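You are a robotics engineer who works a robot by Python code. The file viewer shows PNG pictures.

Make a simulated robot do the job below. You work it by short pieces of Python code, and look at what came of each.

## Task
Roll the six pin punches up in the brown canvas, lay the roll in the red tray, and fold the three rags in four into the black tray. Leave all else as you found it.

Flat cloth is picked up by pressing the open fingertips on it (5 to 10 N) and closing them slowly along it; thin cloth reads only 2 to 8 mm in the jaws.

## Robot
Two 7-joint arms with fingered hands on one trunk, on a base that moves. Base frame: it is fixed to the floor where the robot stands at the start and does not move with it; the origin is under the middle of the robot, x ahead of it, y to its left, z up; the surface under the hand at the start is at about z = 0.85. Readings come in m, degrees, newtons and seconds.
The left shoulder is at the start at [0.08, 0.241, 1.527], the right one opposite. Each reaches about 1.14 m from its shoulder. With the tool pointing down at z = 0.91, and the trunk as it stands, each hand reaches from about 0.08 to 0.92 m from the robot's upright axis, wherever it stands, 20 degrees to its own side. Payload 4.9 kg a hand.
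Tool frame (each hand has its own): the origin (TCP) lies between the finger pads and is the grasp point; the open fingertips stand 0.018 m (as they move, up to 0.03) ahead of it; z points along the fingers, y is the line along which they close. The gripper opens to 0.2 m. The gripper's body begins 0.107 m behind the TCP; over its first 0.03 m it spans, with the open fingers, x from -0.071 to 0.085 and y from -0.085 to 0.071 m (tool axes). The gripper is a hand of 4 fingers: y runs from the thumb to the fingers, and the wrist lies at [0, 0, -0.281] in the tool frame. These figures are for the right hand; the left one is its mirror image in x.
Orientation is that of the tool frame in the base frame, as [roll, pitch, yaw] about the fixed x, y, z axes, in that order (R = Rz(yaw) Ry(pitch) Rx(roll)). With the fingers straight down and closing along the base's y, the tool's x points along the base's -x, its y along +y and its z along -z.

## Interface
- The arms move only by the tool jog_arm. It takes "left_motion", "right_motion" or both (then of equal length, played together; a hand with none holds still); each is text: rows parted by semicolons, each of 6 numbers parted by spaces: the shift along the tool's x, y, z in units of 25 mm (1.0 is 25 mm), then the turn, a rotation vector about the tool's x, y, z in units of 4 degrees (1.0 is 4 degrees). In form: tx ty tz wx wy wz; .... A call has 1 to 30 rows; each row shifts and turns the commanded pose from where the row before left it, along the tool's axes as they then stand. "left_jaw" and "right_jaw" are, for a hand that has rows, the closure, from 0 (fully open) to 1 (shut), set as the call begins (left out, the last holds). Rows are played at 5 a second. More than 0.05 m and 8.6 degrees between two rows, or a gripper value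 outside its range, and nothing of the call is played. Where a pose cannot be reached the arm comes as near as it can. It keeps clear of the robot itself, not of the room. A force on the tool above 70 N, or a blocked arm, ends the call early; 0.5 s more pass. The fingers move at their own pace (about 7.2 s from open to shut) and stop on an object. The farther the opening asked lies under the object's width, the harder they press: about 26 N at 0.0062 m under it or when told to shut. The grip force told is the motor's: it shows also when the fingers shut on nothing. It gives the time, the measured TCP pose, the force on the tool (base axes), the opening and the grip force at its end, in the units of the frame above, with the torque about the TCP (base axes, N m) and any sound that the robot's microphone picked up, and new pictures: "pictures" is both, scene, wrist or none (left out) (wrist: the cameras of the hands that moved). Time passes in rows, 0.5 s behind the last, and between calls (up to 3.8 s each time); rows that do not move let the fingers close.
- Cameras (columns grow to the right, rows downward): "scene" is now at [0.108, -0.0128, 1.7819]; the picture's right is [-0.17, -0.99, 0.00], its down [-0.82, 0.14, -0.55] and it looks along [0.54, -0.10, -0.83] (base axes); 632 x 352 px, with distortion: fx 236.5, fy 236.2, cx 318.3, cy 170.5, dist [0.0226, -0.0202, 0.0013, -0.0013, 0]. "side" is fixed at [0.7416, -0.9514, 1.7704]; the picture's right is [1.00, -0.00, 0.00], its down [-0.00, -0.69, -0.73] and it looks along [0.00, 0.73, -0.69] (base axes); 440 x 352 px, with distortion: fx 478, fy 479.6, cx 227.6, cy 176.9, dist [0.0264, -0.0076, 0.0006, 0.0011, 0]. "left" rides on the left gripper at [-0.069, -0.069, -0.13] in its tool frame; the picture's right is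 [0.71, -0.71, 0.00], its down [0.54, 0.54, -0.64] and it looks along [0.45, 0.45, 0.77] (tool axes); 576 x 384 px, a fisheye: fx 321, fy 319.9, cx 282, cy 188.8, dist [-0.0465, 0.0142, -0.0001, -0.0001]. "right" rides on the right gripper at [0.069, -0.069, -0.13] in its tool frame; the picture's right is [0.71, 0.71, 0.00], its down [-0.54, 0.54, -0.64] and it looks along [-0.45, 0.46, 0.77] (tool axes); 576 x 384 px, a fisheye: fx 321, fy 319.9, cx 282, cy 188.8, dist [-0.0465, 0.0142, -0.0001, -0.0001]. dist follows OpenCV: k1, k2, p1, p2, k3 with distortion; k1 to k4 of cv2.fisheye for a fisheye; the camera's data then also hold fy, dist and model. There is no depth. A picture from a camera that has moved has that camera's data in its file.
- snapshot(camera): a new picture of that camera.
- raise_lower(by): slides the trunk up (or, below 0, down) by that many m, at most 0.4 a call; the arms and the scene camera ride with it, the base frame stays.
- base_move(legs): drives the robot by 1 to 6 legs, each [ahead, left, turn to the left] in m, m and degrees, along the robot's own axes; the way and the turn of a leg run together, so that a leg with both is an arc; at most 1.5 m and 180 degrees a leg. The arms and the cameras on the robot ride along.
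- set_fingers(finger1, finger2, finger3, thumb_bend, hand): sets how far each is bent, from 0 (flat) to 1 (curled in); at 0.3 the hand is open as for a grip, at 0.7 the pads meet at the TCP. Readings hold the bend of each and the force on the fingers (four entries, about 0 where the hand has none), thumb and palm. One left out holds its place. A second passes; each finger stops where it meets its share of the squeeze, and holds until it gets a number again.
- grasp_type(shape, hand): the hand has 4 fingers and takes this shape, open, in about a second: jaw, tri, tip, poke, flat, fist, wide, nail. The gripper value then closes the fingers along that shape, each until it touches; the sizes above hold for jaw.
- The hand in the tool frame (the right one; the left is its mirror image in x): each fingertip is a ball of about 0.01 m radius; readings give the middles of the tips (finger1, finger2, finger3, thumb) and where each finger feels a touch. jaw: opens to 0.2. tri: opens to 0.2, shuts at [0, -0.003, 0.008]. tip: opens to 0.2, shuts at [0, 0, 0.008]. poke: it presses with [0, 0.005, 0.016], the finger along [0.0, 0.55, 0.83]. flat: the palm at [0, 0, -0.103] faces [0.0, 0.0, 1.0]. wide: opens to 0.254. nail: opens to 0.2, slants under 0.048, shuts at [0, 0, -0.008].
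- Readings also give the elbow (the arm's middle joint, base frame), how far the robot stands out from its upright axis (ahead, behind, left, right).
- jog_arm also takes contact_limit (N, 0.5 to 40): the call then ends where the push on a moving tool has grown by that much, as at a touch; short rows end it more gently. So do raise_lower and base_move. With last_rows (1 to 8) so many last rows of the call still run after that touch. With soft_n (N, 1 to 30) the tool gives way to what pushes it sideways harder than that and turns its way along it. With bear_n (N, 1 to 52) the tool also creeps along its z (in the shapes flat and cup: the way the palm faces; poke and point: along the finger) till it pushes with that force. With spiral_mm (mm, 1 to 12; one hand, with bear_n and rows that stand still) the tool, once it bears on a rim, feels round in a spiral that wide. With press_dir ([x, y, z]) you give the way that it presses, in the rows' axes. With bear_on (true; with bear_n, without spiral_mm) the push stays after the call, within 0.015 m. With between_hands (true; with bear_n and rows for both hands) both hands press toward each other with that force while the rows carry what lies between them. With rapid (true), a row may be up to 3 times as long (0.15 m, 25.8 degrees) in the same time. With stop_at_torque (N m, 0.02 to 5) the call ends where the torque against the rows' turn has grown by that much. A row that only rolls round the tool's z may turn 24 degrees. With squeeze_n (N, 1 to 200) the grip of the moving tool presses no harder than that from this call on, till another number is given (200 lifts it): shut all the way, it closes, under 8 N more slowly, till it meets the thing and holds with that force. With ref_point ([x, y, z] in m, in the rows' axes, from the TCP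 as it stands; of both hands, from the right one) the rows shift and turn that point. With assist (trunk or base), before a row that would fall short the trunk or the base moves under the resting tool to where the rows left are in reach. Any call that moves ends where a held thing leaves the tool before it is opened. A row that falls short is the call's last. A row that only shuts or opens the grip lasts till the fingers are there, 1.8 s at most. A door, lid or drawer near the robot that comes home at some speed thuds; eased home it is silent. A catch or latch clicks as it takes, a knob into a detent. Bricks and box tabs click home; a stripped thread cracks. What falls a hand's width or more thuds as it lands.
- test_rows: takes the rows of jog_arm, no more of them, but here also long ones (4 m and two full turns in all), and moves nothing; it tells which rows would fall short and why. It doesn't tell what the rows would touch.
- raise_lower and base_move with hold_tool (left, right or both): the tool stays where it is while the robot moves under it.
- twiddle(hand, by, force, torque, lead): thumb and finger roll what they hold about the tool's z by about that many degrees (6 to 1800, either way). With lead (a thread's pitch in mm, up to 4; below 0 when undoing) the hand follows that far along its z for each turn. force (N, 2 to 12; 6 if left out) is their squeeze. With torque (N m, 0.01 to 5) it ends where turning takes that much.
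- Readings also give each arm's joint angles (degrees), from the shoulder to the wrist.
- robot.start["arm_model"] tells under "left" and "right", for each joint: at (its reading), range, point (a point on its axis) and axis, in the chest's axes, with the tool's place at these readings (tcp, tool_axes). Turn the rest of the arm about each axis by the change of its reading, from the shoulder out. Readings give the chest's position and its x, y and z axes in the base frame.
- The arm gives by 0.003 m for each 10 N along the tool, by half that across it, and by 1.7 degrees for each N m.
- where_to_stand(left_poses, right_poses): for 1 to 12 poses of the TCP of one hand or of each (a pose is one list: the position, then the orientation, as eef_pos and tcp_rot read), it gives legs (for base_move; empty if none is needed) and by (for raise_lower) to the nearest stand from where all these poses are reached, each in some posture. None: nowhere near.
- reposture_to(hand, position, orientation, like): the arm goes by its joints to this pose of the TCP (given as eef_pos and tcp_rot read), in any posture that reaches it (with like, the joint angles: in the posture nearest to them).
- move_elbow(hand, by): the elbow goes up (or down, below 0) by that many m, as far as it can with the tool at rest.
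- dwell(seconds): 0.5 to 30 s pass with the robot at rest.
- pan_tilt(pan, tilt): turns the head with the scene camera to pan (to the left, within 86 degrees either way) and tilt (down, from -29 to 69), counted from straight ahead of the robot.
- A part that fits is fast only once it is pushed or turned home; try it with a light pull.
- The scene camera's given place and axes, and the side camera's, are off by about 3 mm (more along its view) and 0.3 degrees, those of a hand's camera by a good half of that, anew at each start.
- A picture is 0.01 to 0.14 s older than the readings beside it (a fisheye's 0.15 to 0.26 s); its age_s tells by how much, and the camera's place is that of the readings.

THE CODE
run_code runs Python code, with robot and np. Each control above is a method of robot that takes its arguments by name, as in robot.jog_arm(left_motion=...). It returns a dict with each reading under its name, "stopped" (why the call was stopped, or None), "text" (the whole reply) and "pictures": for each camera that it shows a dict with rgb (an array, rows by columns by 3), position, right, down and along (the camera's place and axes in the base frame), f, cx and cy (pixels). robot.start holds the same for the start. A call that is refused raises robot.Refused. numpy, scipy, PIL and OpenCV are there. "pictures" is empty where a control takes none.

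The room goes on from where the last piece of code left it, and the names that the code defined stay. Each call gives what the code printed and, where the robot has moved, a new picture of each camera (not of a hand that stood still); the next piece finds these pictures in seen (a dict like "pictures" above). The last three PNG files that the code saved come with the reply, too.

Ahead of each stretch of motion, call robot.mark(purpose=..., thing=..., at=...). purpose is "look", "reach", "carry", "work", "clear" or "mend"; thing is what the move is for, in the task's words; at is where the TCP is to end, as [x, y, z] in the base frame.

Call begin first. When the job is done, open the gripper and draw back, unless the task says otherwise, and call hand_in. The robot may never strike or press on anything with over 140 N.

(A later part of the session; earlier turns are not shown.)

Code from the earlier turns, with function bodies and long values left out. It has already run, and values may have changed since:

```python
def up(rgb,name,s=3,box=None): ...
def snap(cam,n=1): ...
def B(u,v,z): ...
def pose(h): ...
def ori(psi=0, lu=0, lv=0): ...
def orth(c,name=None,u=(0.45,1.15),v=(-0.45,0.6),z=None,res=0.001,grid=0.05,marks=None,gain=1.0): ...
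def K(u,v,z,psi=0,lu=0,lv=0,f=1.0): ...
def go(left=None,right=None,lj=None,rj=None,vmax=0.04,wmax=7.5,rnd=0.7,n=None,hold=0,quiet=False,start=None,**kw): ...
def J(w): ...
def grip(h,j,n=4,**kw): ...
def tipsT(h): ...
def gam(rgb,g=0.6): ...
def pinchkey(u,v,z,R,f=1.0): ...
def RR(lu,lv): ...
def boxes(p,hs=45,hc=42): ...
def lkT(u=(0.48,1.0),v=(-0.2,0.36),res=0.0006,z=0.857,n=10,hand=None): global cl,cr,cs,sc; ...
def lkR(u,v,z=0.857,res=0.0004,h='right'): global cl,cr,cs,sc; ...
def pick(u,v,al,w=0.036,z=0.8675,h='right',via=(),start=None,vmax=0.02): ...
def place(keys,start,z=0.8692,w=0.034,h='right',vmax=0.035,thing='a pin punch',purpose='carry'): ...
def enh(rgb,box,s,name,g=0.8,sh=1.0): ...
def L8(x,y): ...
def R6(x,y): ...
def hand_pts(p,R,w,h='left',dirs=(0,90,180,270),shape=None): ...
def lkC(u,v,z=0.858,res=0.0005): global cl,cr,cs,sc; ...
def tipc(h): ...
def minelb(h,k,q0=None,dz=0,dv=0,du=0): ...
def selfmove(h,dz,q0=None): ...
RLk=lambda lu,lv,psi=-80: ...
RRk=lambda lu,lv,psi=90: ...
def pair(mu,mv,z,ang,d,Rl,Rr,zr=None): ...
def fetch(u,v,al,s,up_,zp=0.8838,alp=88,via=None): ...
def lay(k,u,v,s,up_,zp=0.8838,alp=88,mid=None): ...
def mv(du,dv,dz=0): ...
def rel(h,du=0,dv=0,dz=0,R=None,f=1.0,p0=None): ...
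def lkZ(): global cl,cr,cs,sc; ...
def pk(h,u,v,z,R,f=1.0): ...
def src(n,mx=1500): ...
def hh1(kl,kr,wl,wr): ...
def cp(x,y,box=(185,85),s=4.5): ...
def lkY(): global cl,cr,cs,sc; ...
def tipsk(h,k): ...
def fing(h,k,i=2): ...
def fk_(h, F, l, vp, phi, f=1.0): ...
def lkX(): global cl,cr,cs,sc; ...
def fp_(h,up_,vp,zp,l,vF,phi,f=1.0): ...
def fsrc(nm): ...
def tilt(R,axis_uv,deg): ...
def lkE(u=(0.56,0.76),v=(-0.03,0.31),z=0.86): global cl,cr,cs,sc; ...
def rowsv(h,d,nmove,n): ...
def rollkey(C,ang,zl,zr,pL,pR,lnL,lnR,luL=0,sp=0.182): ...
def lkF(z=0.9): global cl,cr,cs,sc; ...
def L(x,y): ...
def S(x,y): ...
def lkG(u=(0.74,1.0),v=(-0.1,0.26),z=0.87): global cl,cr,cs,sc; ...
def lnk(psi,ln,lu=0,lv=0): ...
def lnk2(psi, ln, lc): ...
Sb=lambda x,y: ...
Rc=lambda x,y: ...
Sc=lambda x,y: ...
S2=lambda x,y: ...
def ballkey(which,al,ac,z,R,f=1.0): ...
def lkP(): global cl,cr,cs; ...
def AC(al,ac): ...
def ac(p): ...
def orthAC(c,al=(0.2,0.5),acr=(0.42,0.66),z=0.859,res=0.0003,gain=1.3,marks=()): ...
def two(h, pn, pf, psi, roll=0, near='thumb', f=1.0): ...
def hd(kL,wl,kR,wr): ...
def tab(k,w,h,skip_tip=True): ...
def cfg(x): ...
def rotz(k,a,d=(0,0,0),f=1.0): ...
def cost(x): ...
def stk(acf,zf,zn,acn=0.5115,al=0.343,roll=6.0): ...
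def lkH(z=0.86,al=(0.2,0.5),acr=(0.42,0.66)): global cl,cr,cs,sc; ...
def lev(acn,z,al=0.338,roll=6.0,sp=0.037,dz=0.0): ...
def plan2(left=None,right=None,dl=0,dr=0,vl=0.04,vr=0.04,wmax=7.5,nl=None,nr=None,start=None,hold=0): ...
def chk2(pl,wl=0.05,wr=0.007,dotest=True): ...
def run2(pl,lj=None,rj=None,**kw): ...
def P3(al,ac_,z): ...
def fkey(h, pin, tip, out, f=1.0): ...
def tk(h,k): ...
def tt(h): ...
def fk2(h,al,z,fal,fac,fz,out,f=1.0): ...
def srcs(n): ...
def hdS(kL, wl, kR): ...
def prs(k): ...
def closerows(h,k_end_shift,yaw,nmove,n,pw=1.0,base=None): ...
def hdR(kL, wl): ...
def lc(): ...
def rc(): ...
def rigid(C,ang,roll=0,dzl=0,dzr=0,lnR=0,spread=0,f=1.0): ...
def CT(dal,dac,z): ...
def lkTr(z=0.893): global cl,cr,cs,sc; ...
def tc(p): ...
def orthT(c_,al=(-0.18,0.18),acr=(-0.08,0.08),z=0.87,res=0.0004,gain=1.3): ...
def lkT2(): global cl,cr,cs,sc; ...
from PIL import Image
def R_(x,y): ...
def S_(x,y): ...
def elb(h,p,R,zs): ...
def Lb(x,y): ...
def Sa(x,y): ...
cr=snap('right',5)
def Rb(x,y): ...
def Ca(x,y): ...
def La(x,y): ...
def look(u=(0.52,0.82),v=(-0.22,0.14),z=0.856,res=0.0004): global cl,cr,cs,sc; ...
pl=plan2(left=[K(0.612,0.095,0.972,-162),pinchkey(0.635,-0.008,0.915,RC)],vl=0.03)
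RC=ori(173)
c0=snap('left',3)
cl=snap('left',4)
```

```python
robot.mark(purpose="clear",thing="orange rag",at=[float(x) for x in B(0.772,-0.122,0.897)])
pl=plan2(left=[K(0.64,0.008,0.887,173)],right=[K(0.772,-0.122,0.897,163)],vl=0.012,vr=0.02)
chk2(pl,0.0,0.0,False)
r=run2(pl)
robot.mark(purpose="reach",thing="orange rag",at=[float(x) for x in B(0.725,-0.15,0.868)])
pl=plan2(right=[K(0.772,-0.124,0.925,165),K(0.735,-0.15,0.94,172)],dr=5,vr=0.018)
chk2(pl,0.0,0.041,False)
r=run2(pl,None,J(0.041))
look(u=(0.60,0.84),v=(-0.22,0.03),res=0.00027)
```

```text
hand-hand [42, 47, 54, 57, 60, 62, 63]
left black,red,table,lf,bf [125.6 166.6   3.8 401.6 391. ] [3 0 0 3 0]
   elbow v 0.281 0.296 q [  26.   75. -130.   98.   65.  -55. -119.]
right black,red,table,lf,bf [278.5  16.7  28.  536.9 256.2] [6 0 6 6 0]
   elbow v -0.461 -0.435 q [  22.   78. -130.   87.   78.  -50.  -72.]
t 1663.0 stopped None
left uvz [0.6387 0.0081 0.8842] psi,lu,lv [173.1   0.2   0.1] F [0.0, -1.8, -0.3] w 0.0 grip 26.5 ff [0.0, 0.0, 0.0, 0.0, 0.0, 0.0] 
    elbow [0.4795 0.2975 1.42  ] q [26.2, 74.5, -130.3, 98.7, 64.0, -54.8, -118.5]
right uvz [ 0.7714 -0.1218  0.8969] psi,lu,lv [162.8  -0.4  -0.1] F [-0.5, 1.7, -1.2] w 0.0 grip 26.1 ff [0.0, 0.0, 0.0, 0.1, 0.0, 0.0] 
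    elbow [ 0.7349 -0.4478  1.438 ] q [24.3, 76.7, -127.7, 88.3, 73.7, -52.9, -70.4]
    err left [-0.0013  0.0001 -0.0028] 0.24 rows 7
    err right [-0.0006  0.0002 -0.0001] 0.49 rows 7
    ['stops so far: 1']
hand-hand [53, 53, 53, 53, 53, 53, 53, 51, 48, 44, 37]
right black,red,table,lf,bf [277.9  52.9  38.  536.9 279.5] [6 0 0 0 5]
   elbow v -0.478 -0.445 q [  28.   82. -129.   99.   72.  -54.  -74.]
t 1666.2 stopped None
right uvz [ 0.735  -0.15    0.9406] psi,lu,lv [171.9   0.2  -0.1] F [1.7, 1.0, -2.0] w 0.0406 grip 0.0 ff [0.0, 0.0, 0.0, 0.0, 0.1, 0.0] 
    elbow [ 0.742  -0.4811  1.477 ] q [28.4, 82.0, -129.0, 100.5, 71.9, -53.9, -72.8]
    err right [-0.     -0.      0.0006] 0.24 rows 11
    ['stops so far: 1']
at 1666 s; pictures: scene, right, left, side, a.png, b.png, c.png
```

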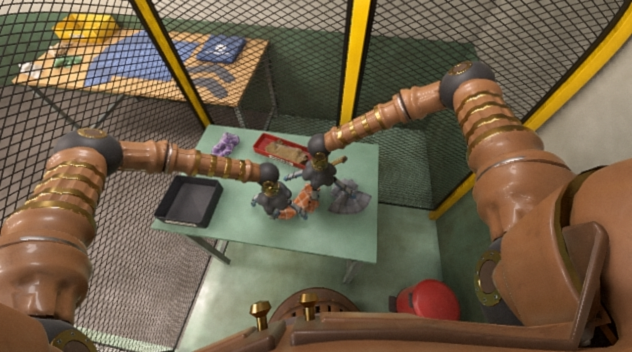

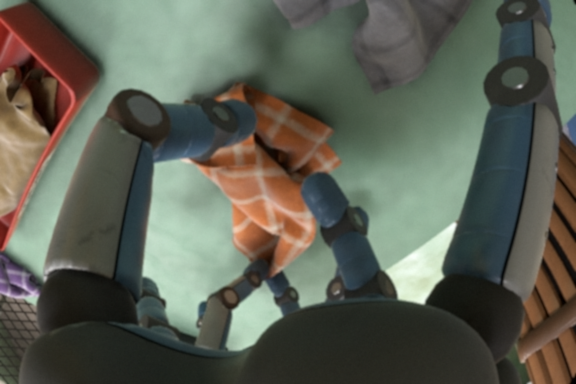

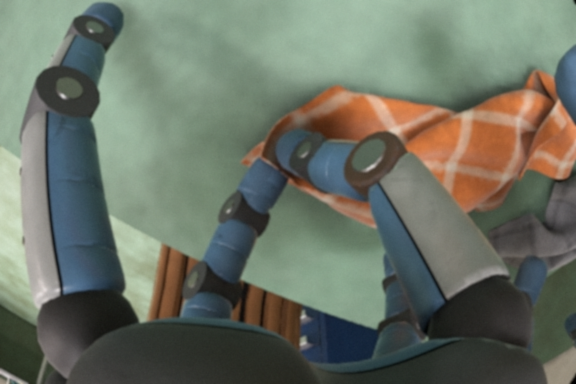

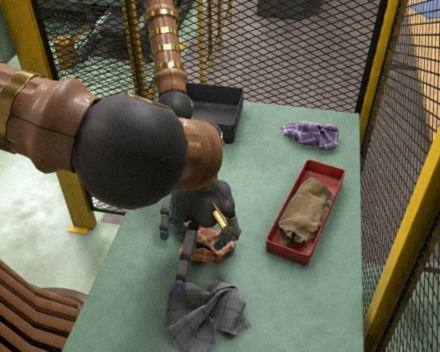

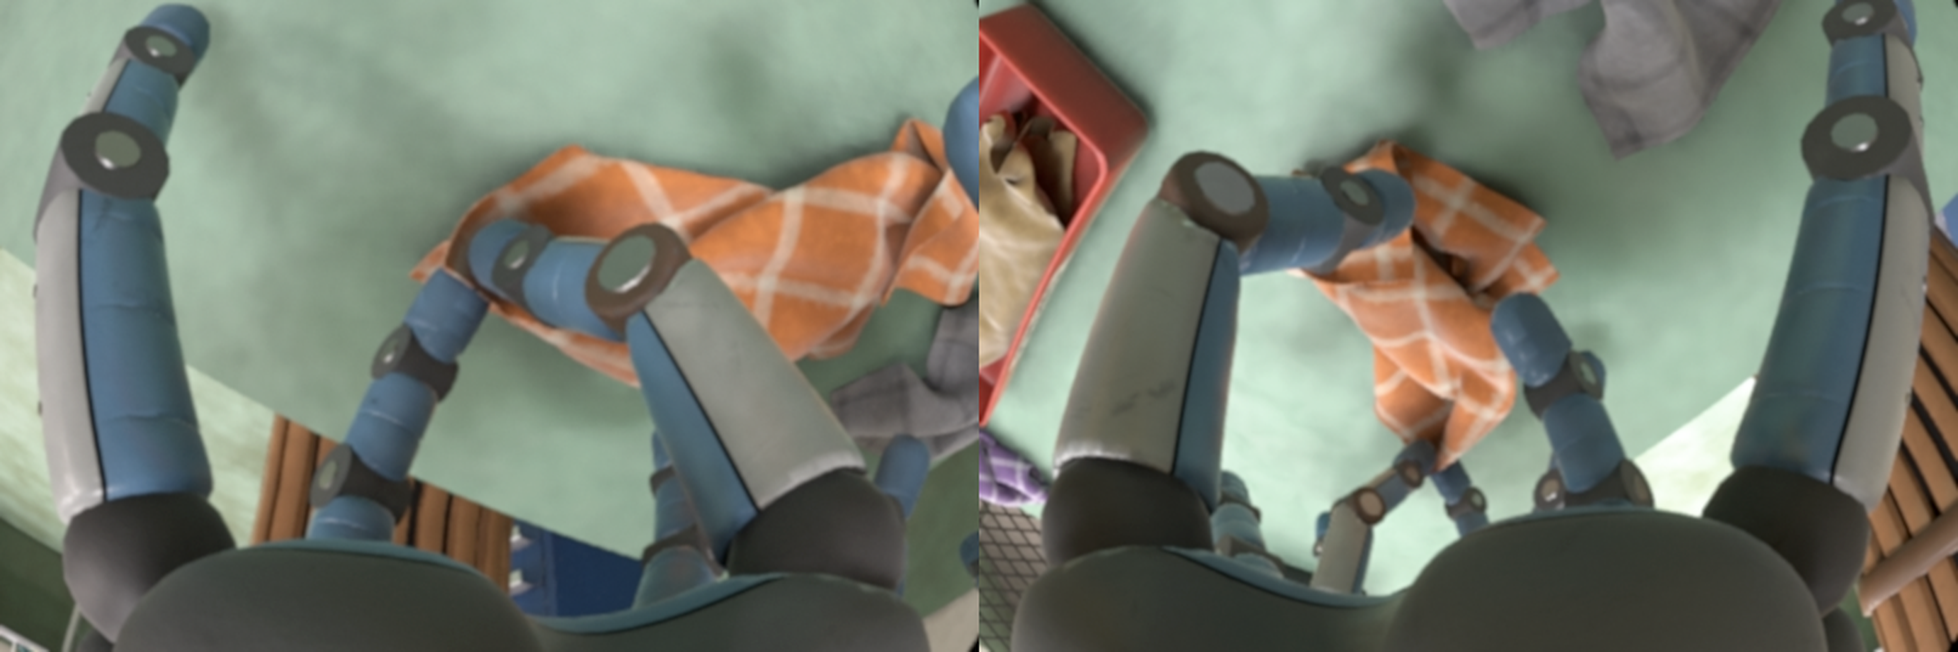

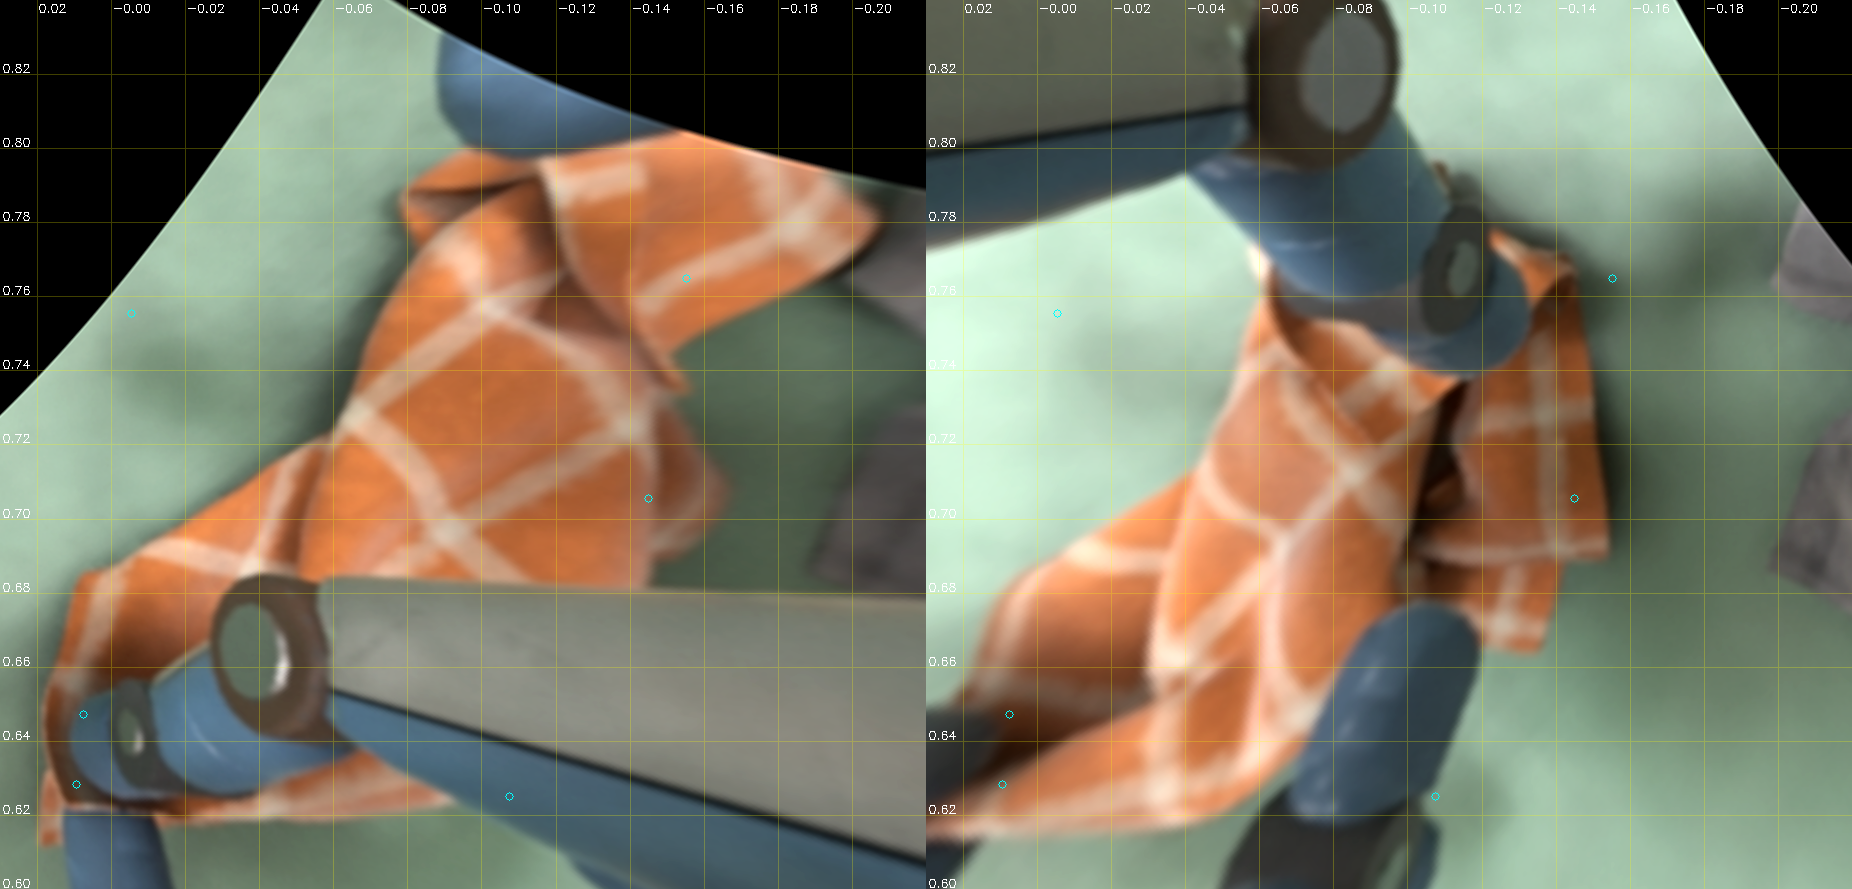

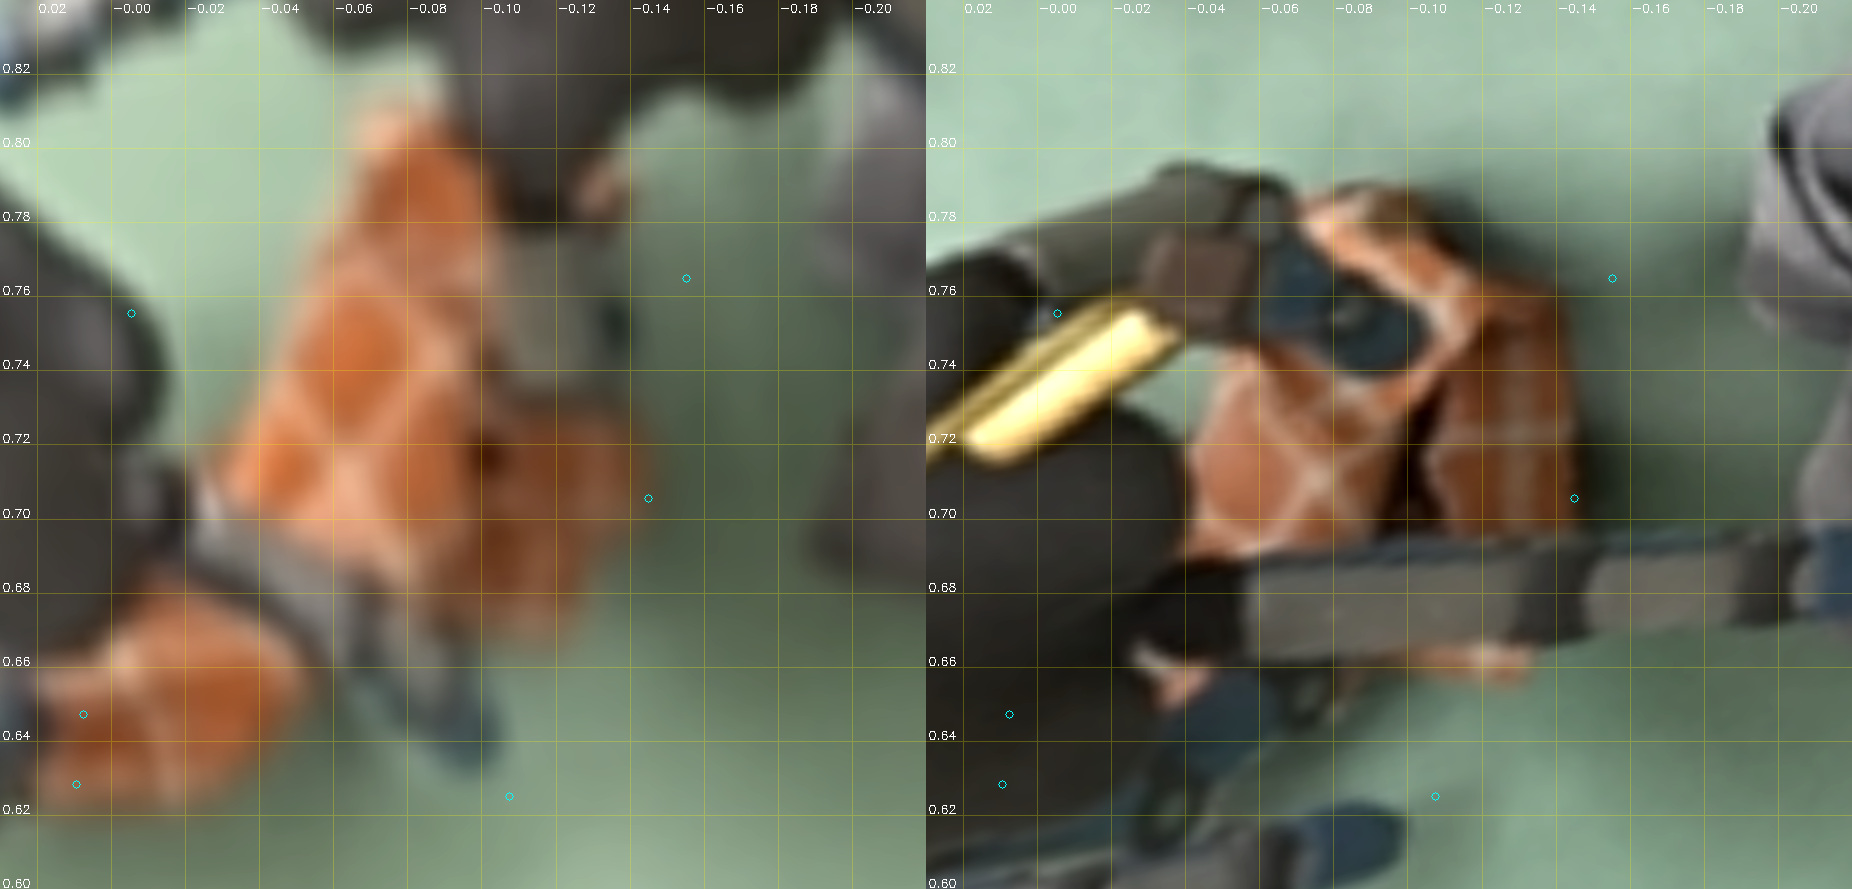

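```python
for ps in (175,180,185,190):
    kR=pinchkey(0.7265,-0.1425,0.8597,ori(ps))
    print(ps,[round(hd(kL,0.0,kR,w),3) for kL in (pose('left'),K(0.625,0.012,0.89,173),K(0.62,0.02,0.90,173,-8,8),K(0.62,0.02,0.89,188)) for w in (0.036,0.0)])
enh(cr['rgb'],(190,60,360,200),8,'a.png',0.7,1.5)
```

```text
175 [np.float64(0.015), np.float64(0.024), np.float64(0.029), np.float64(0.038), np.float64(0.04), np.float64(0.049), np.float64(0.001), np.float64(0.009)]
180 [np.float64(0.016), np.float64(0.019), np.float64(0.03), np.float64(0.034), np.float64(0.042), np.float64(0.05), np.float64(0.004), np.float64(0.011)]
185 [np.float64(0.012), np.float64(0.012), np.float64(0.026), np.float64(0.026), np.float64(0.044), np.float64(0.051), np.float64(0.009), np.float64(0.014)]
190 [np.float64(0.008), np.float64(0.008), np.float64(0.021), np.float64(0.021), np.float64(0.044), np.float64(0.044), np.float64(0.014), np.float64(0.018)]
at 1666 s; pictures: a.png
```

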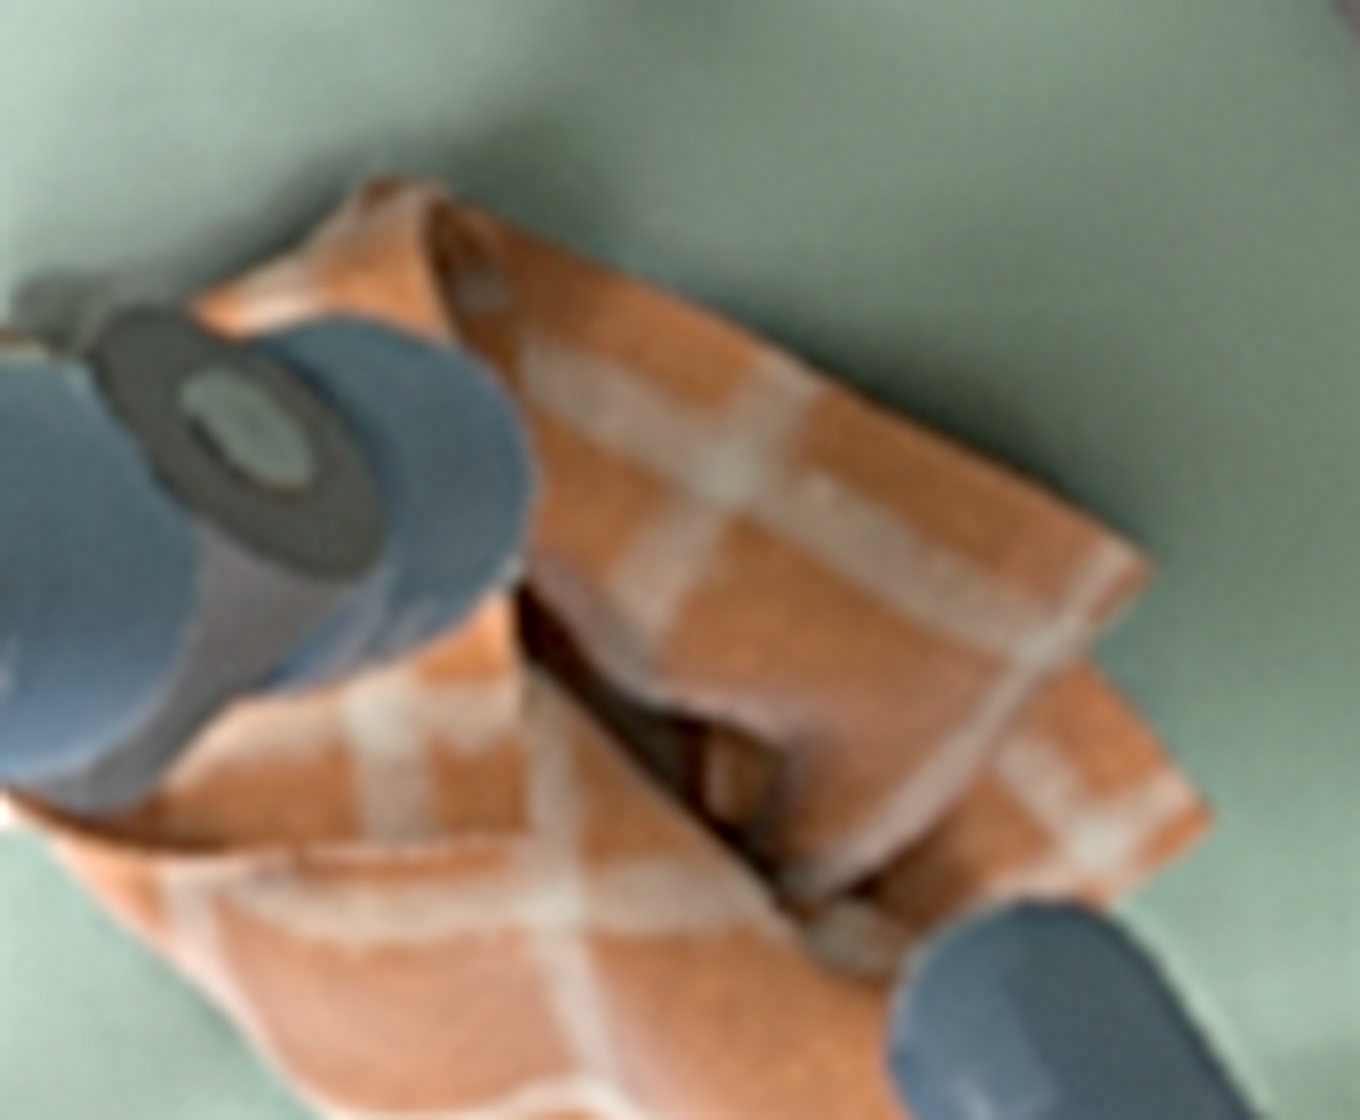

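```python
RD=ori(185)
pl=plan2(left=[K(0.634,0.012,0.897,173,-8,8)],right=[pinchkey(0.716,-0.155,0.90,ori(181)),pinchkey(0.722,-0.146,0.875,RD,0.7),pinchkey(0.728,-0.1435,0.8602,RD,0.4)],dr=1,vl=0.015,vr=0.018,hold=1)
chk2(pl,0.0,0.036,False)
r=run2(pl,None,J(0.036))
print(tipsT('right'))
cr=snap('right',5);cl=snap('left',3);up(np.hstack([gam(cl['rgb'],0.8),gam(cr['rgb'],0.75)]),'a.png',1.7)
enh(cr['rgb'],(170,60,400,240),7,'b.png',0.7,1.5)
```

```text
hand-hand [39, 37, 28, 24, 24, 23, 24, 26, 28, 29, 29]
left black,red,table,lf,bf [121.  177.1  14.  397.  395.7] [3 0 3 3 0]
   elbow v 0.304 0.345 q [  35.   74. -131.  105.   53.  -47. -117.]
right black,red,table,lf,bf [276.6  73.8  12.6 552.6 305.2] [9 9 9 9 9]
   elbow v -0.479 -0.448 q [  24.   76. -133.   91.   70.  -49.  -87.]
t 1668.4 stopped None
left uvz [0.6342 0.0128 0.8972] psi,lu,lv [172.7  -8.3   8. ] F [0.5, -1.7, 0.1] w 0.0 grip 25.9 ff [0.0, 0.1, 0.0, 0.0, 0.0, 0.1] 
    elbow [0.429  0.3464 1.416 ] q [35.7, 74.0, -131.8, 105.8, 51.8, -46.9, -115.6]
right uvz [ 0.7275 -0.1431  0.8699] psi,lu,lv [-174.9   -0.     0.2] F [-0.3, 0.8, 3.8] w 0.0356 grip 0.1 ff [0.0, 0.0, 0.0, 0.0, 0.1, 0.0] 
    elbow [ 0.7276 -0.4634  1.418 ] q [26.3, 74.2, -130.4, 92.4, 67.7, -52.3, -87.3]
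    err left [0.0002 0.0008 0.0002] 0.48 rows 11
    err right [-0.0005  0.0004  0.0017] 0.22 rows 11
    ['stops so far: 1']
[array([ 0.7407, -0.2863,  0.8815]), array([ 0.7004, -0.1452,  0.862 ]), array([0.7139, 0.0023, 0.8833]), array([ 0.7544, -0.141 ,  0.8617])]
at 1668 s; pictures: scene, right, left, side, a.png, b.png
```

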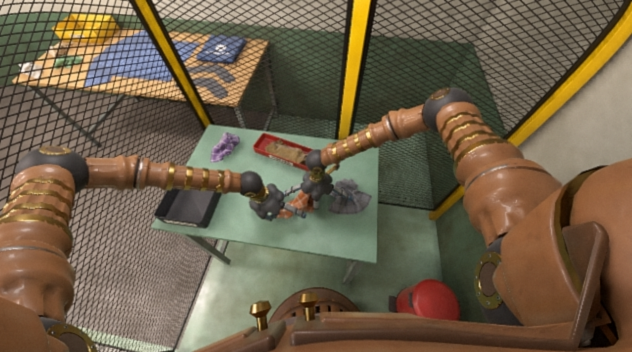

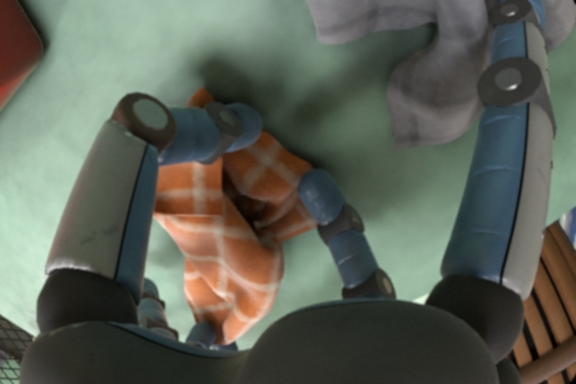

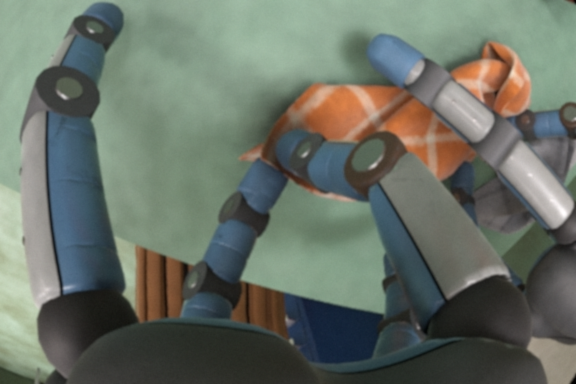

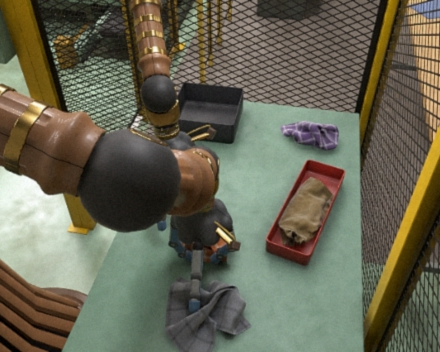

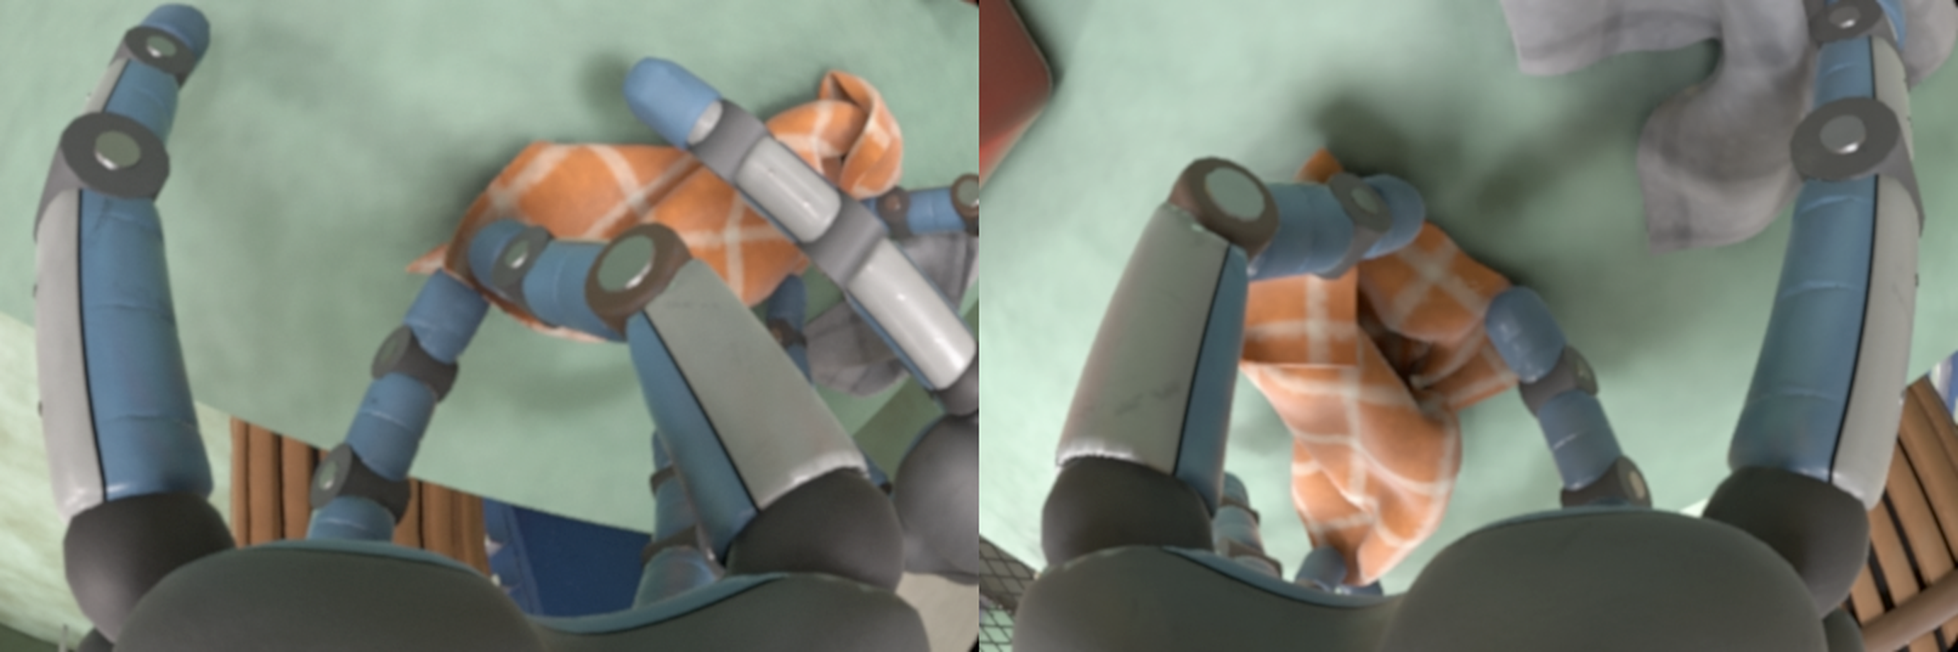

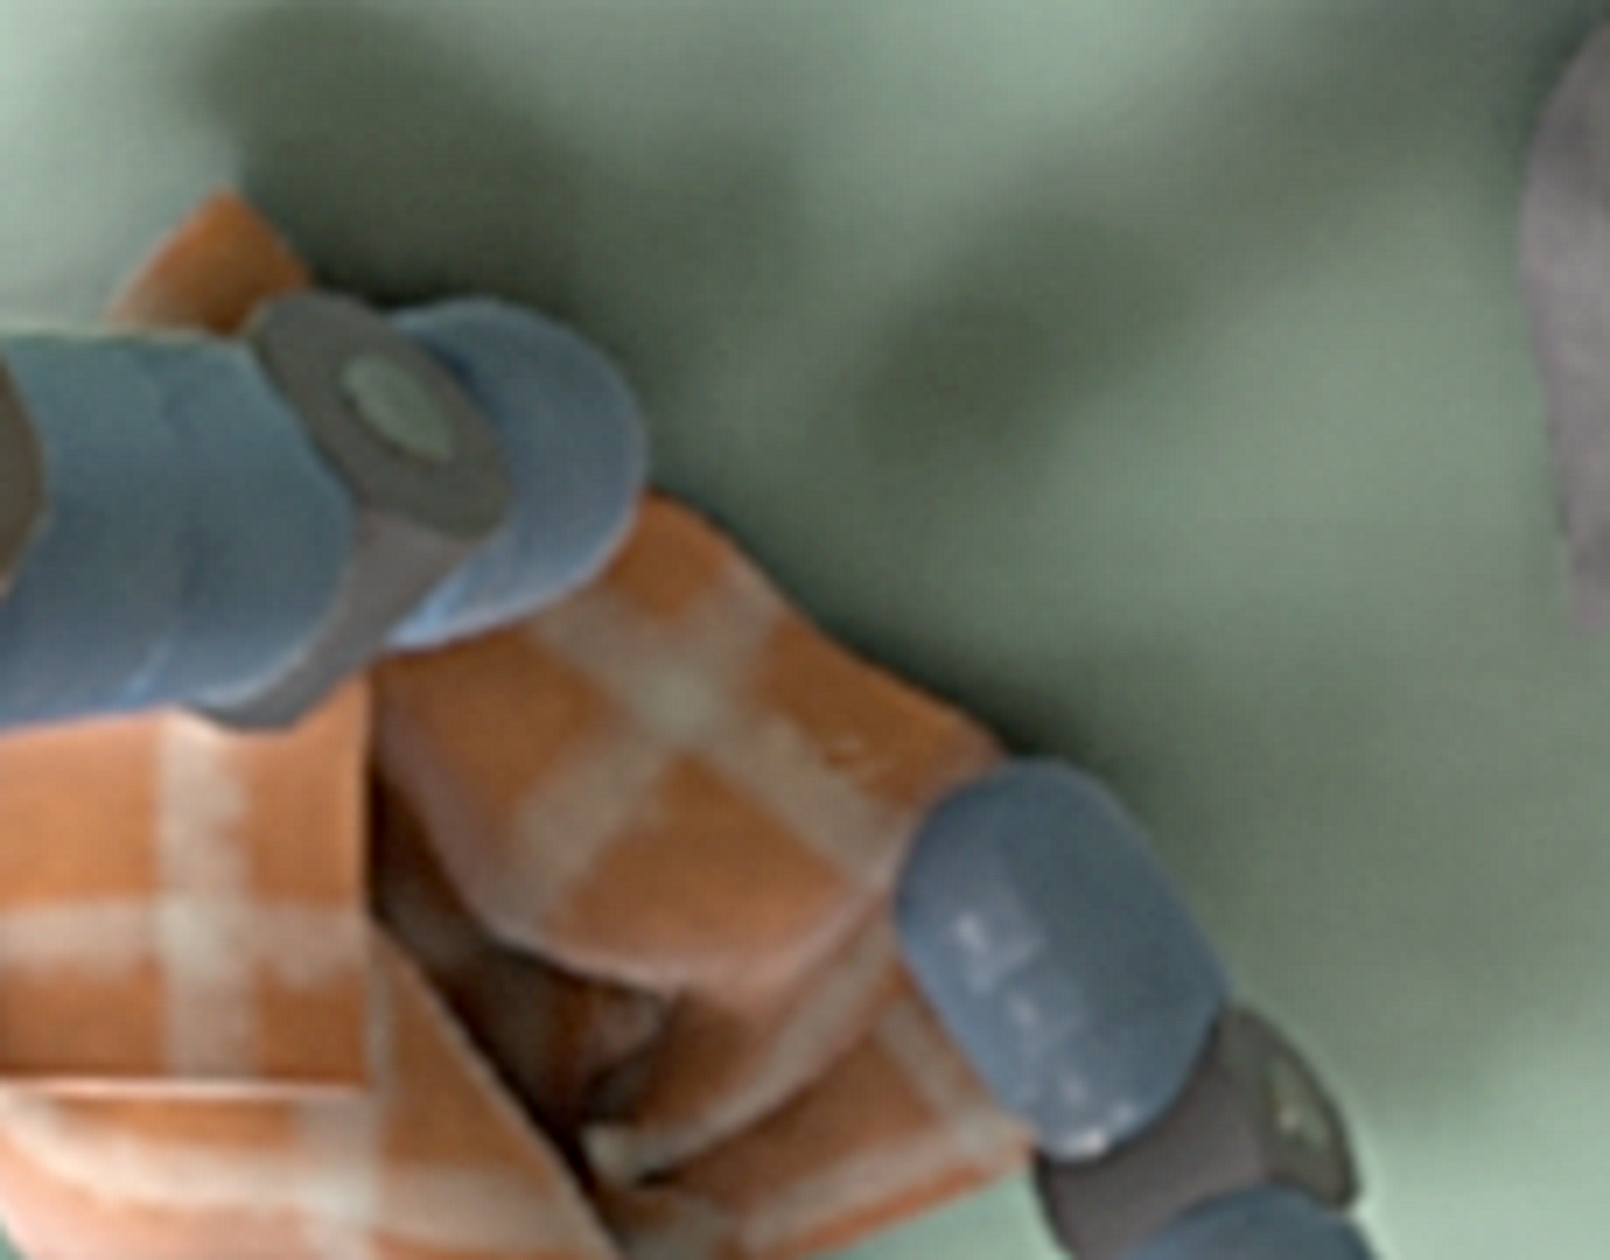

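```python
Image.fromarray(orth(cr,None,u=(0.65,0.80),v=(-0.19,-0.07),z=0.853,res=0.00014,gain=1.5,grid=0.01,marks=tipsT('right'))).save('c.png')
```

```text
at 1668 s; pictures: c.png
```

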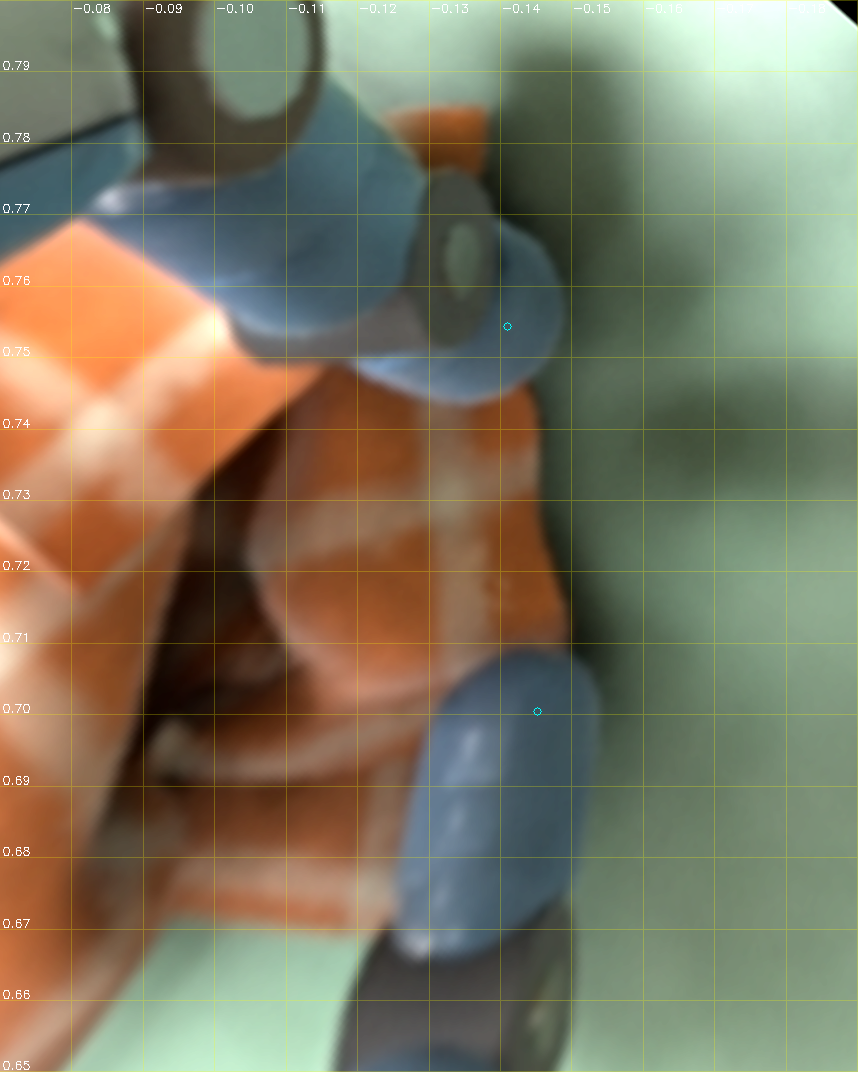

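```python
r=go(right=[pinchkey(0.729,-0.143,0.874,RD,0.6),pinchkey(0.736,-0.1375,0.873,RD,0.6),pinchkey(0.7365,-0.137,0.8600,RD,0.4)],vmax=0.012,hold=1)
print(tipsT('right'))
cr=snap('right',5)
Image.fromarray(orth(cr,None,u=(0.65,0.80),v=(-0.19,-0.07),z=0.853,res=0.00014,gain=1.5,grid=0.01,marks=tipsT('right'))).save('c.png')
```

```text
t 1670.3 stopped None
right uvz [ 0.7377 -0.1367  0.8695] psi,lu,lv [-175.    -0.1    0.1] F [-1.1, -0.3, 9.7] w 0.0366 grip 0.0 ff [0.1, 0.0, 0.0, 0.1, 0.0, 0.0] 
    elbow [ 0.7275 -0.4573  1.418 ] q [25.5, 74.1, -129.9, 90.4, 68.9, -52.1, -88.7]
    err right [0.0012 0.0003 0.0015] 0.14 rows 9
    ["right joints allow a turn about the tool's z of: [310.0, -80.0]", 'stops so far: 1']
[array([ 0.7506, -0.2799,  0.8809]), array([ 0.7104, -0.1386,  0.8623]), array([0.7244, 0.0087, 0.8831]), array([ 0.7646, -0.1336,  0.8625])]
at 1670 s; pictures: scene, right, side, c.png
```

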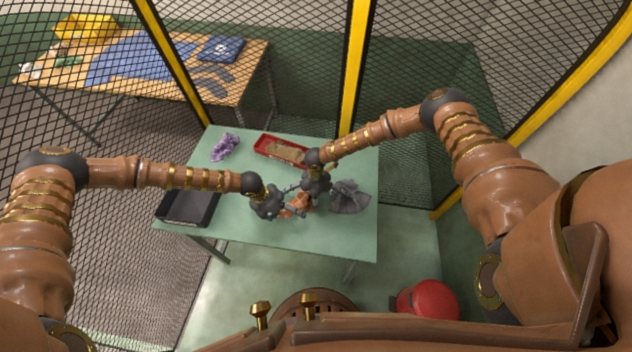

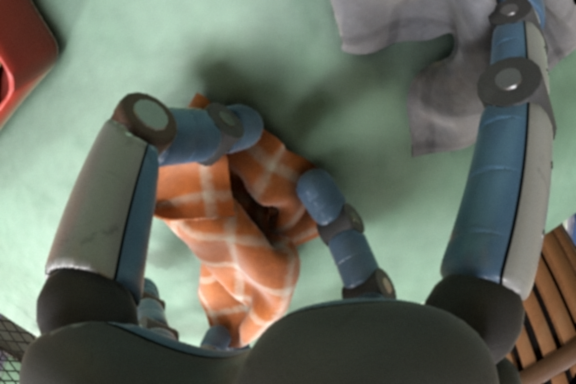

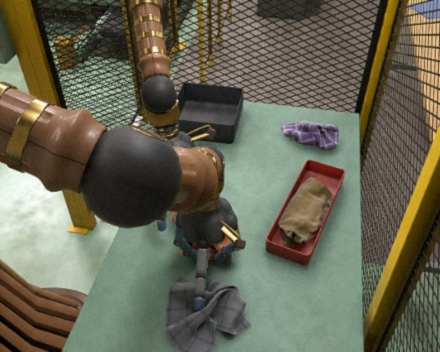

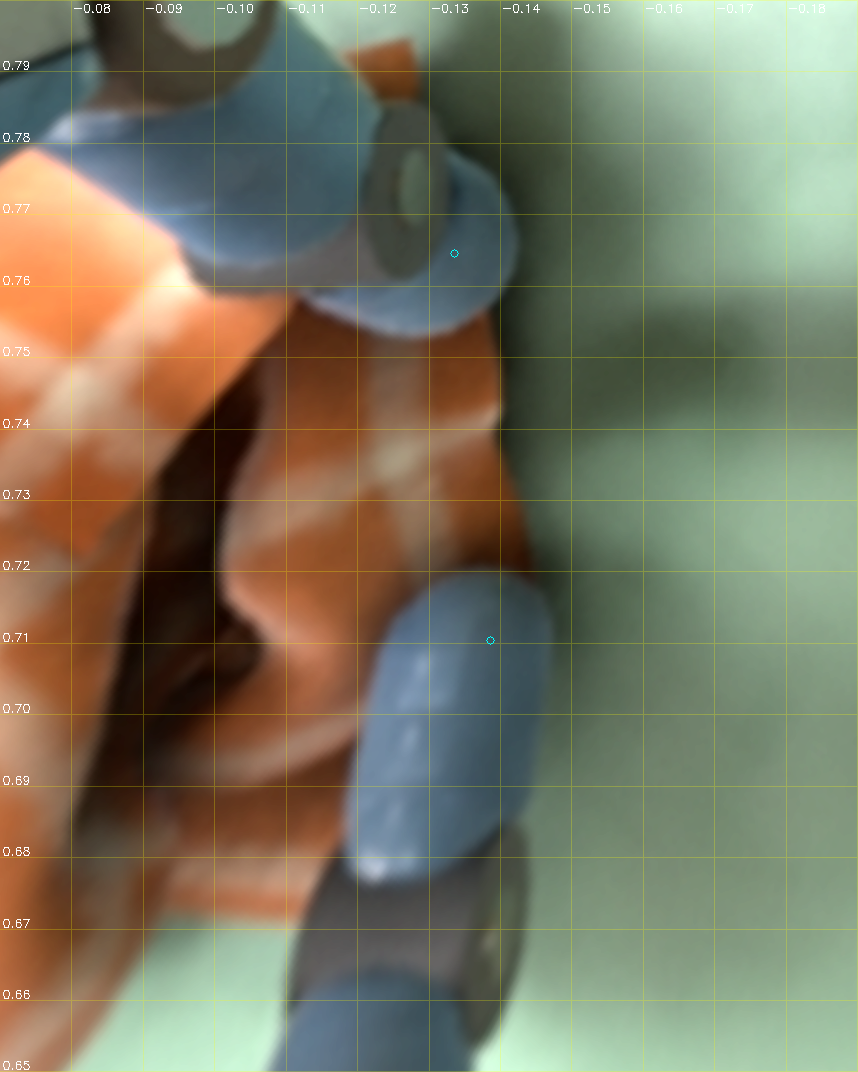

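```python
robot.mark(purpose="mend",thing="orange rag",at=[float(x) for x in B(0.733,-0.148,0.868)])
pl=plan2(left=[K(0.625,0.022,0.90,173,-8,8)],right=[pinchkey(0.728,-0.158,0.8603,RD,0.6),pinchkey(0.728,-0.158,0.874,RD,0.5),pinchkey(0.7315,-0.1485,0.874,RD,0.6),pinchkey(0.7315,-0.1485,0.8600,RD,0.4)],vl=0.008,vr=0.012,hold=1)
chk2(pl,0.0,0.036,False)
r=run2(pl)
print(tipsT('right'))
cr=snap('right',5)
Image.fromarray(orth(cr,None,u=(0.65,0.80),v=(-0.19,-0.07),z=0.853,res=0.00014,gain=1.5,grid=0.01,marks=tipsT('right'))).save('c.png')
```

```text
hand-hand [38, 42, 46, 49, 49, 48, 47, 46, 46, 46, 47, 47, 47]
left black,red,table,lf,bf [111.  195.2  14.7 387.  417.5] [3 0 0 3 0]
   elbow v 0.346 0.353 q [  37.   75. -132.  106.   53.  -46. -117.]
right black,red,table,lf,bf [272.2  64.8  12.4 548.  296.8] [ 0  0 11  0  0]
   elbow v -0.475 -0.456 q [  27.   74. -131.   91.   69.  -52.  -89.]
t 1673.2 stopped None
left uvz [0.6246 0.0222 0.9001] psi,lu,lv [173.2  -7.9   8. ] F [-0.6, -1.1, -0.9] w 0.0 grip 25.8 ff [0.1, 0.1, 0.0, 0.1, 0.1, 0.1] 
    elbow [0.4213 0.3551 1.42  ] q [37.2, 74.7, -132.4, 107.1, 52.1, -46.7, -115.6]
right uvz [ 0.732  -0.1484  0.8696] psi,lu,lv [-174.9    0.    -0.1] F [4.0, 1.2, 13.9] w 0.037 grip 0.1 ff [0.0, 0.1, 0.0, 0.1, 0.1, 0.0] 
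    elbow [ 0.7206 -0.4809  1.404 ] q [28.9, 72.2, -128.1, 92.3, 66.0, -54.8, -89.6]
    err left [-0.0004  0.0002  0.0001] 0.28 rows 13
    err right [0.0005 0.0001 0.0016] 0.14 rows 13
    ['stops so far: 1']
[array([ 0.7452, -0.2916,  0.8804]), array([ 0.7047, -0.1503,  0.8624]), array([ 0.7185, -0.0031,  0.8838]), array([ 0.7595, -0.1461,  0.8616])]
at 1673 s; pictures: scene, right, left, side, c.png
```

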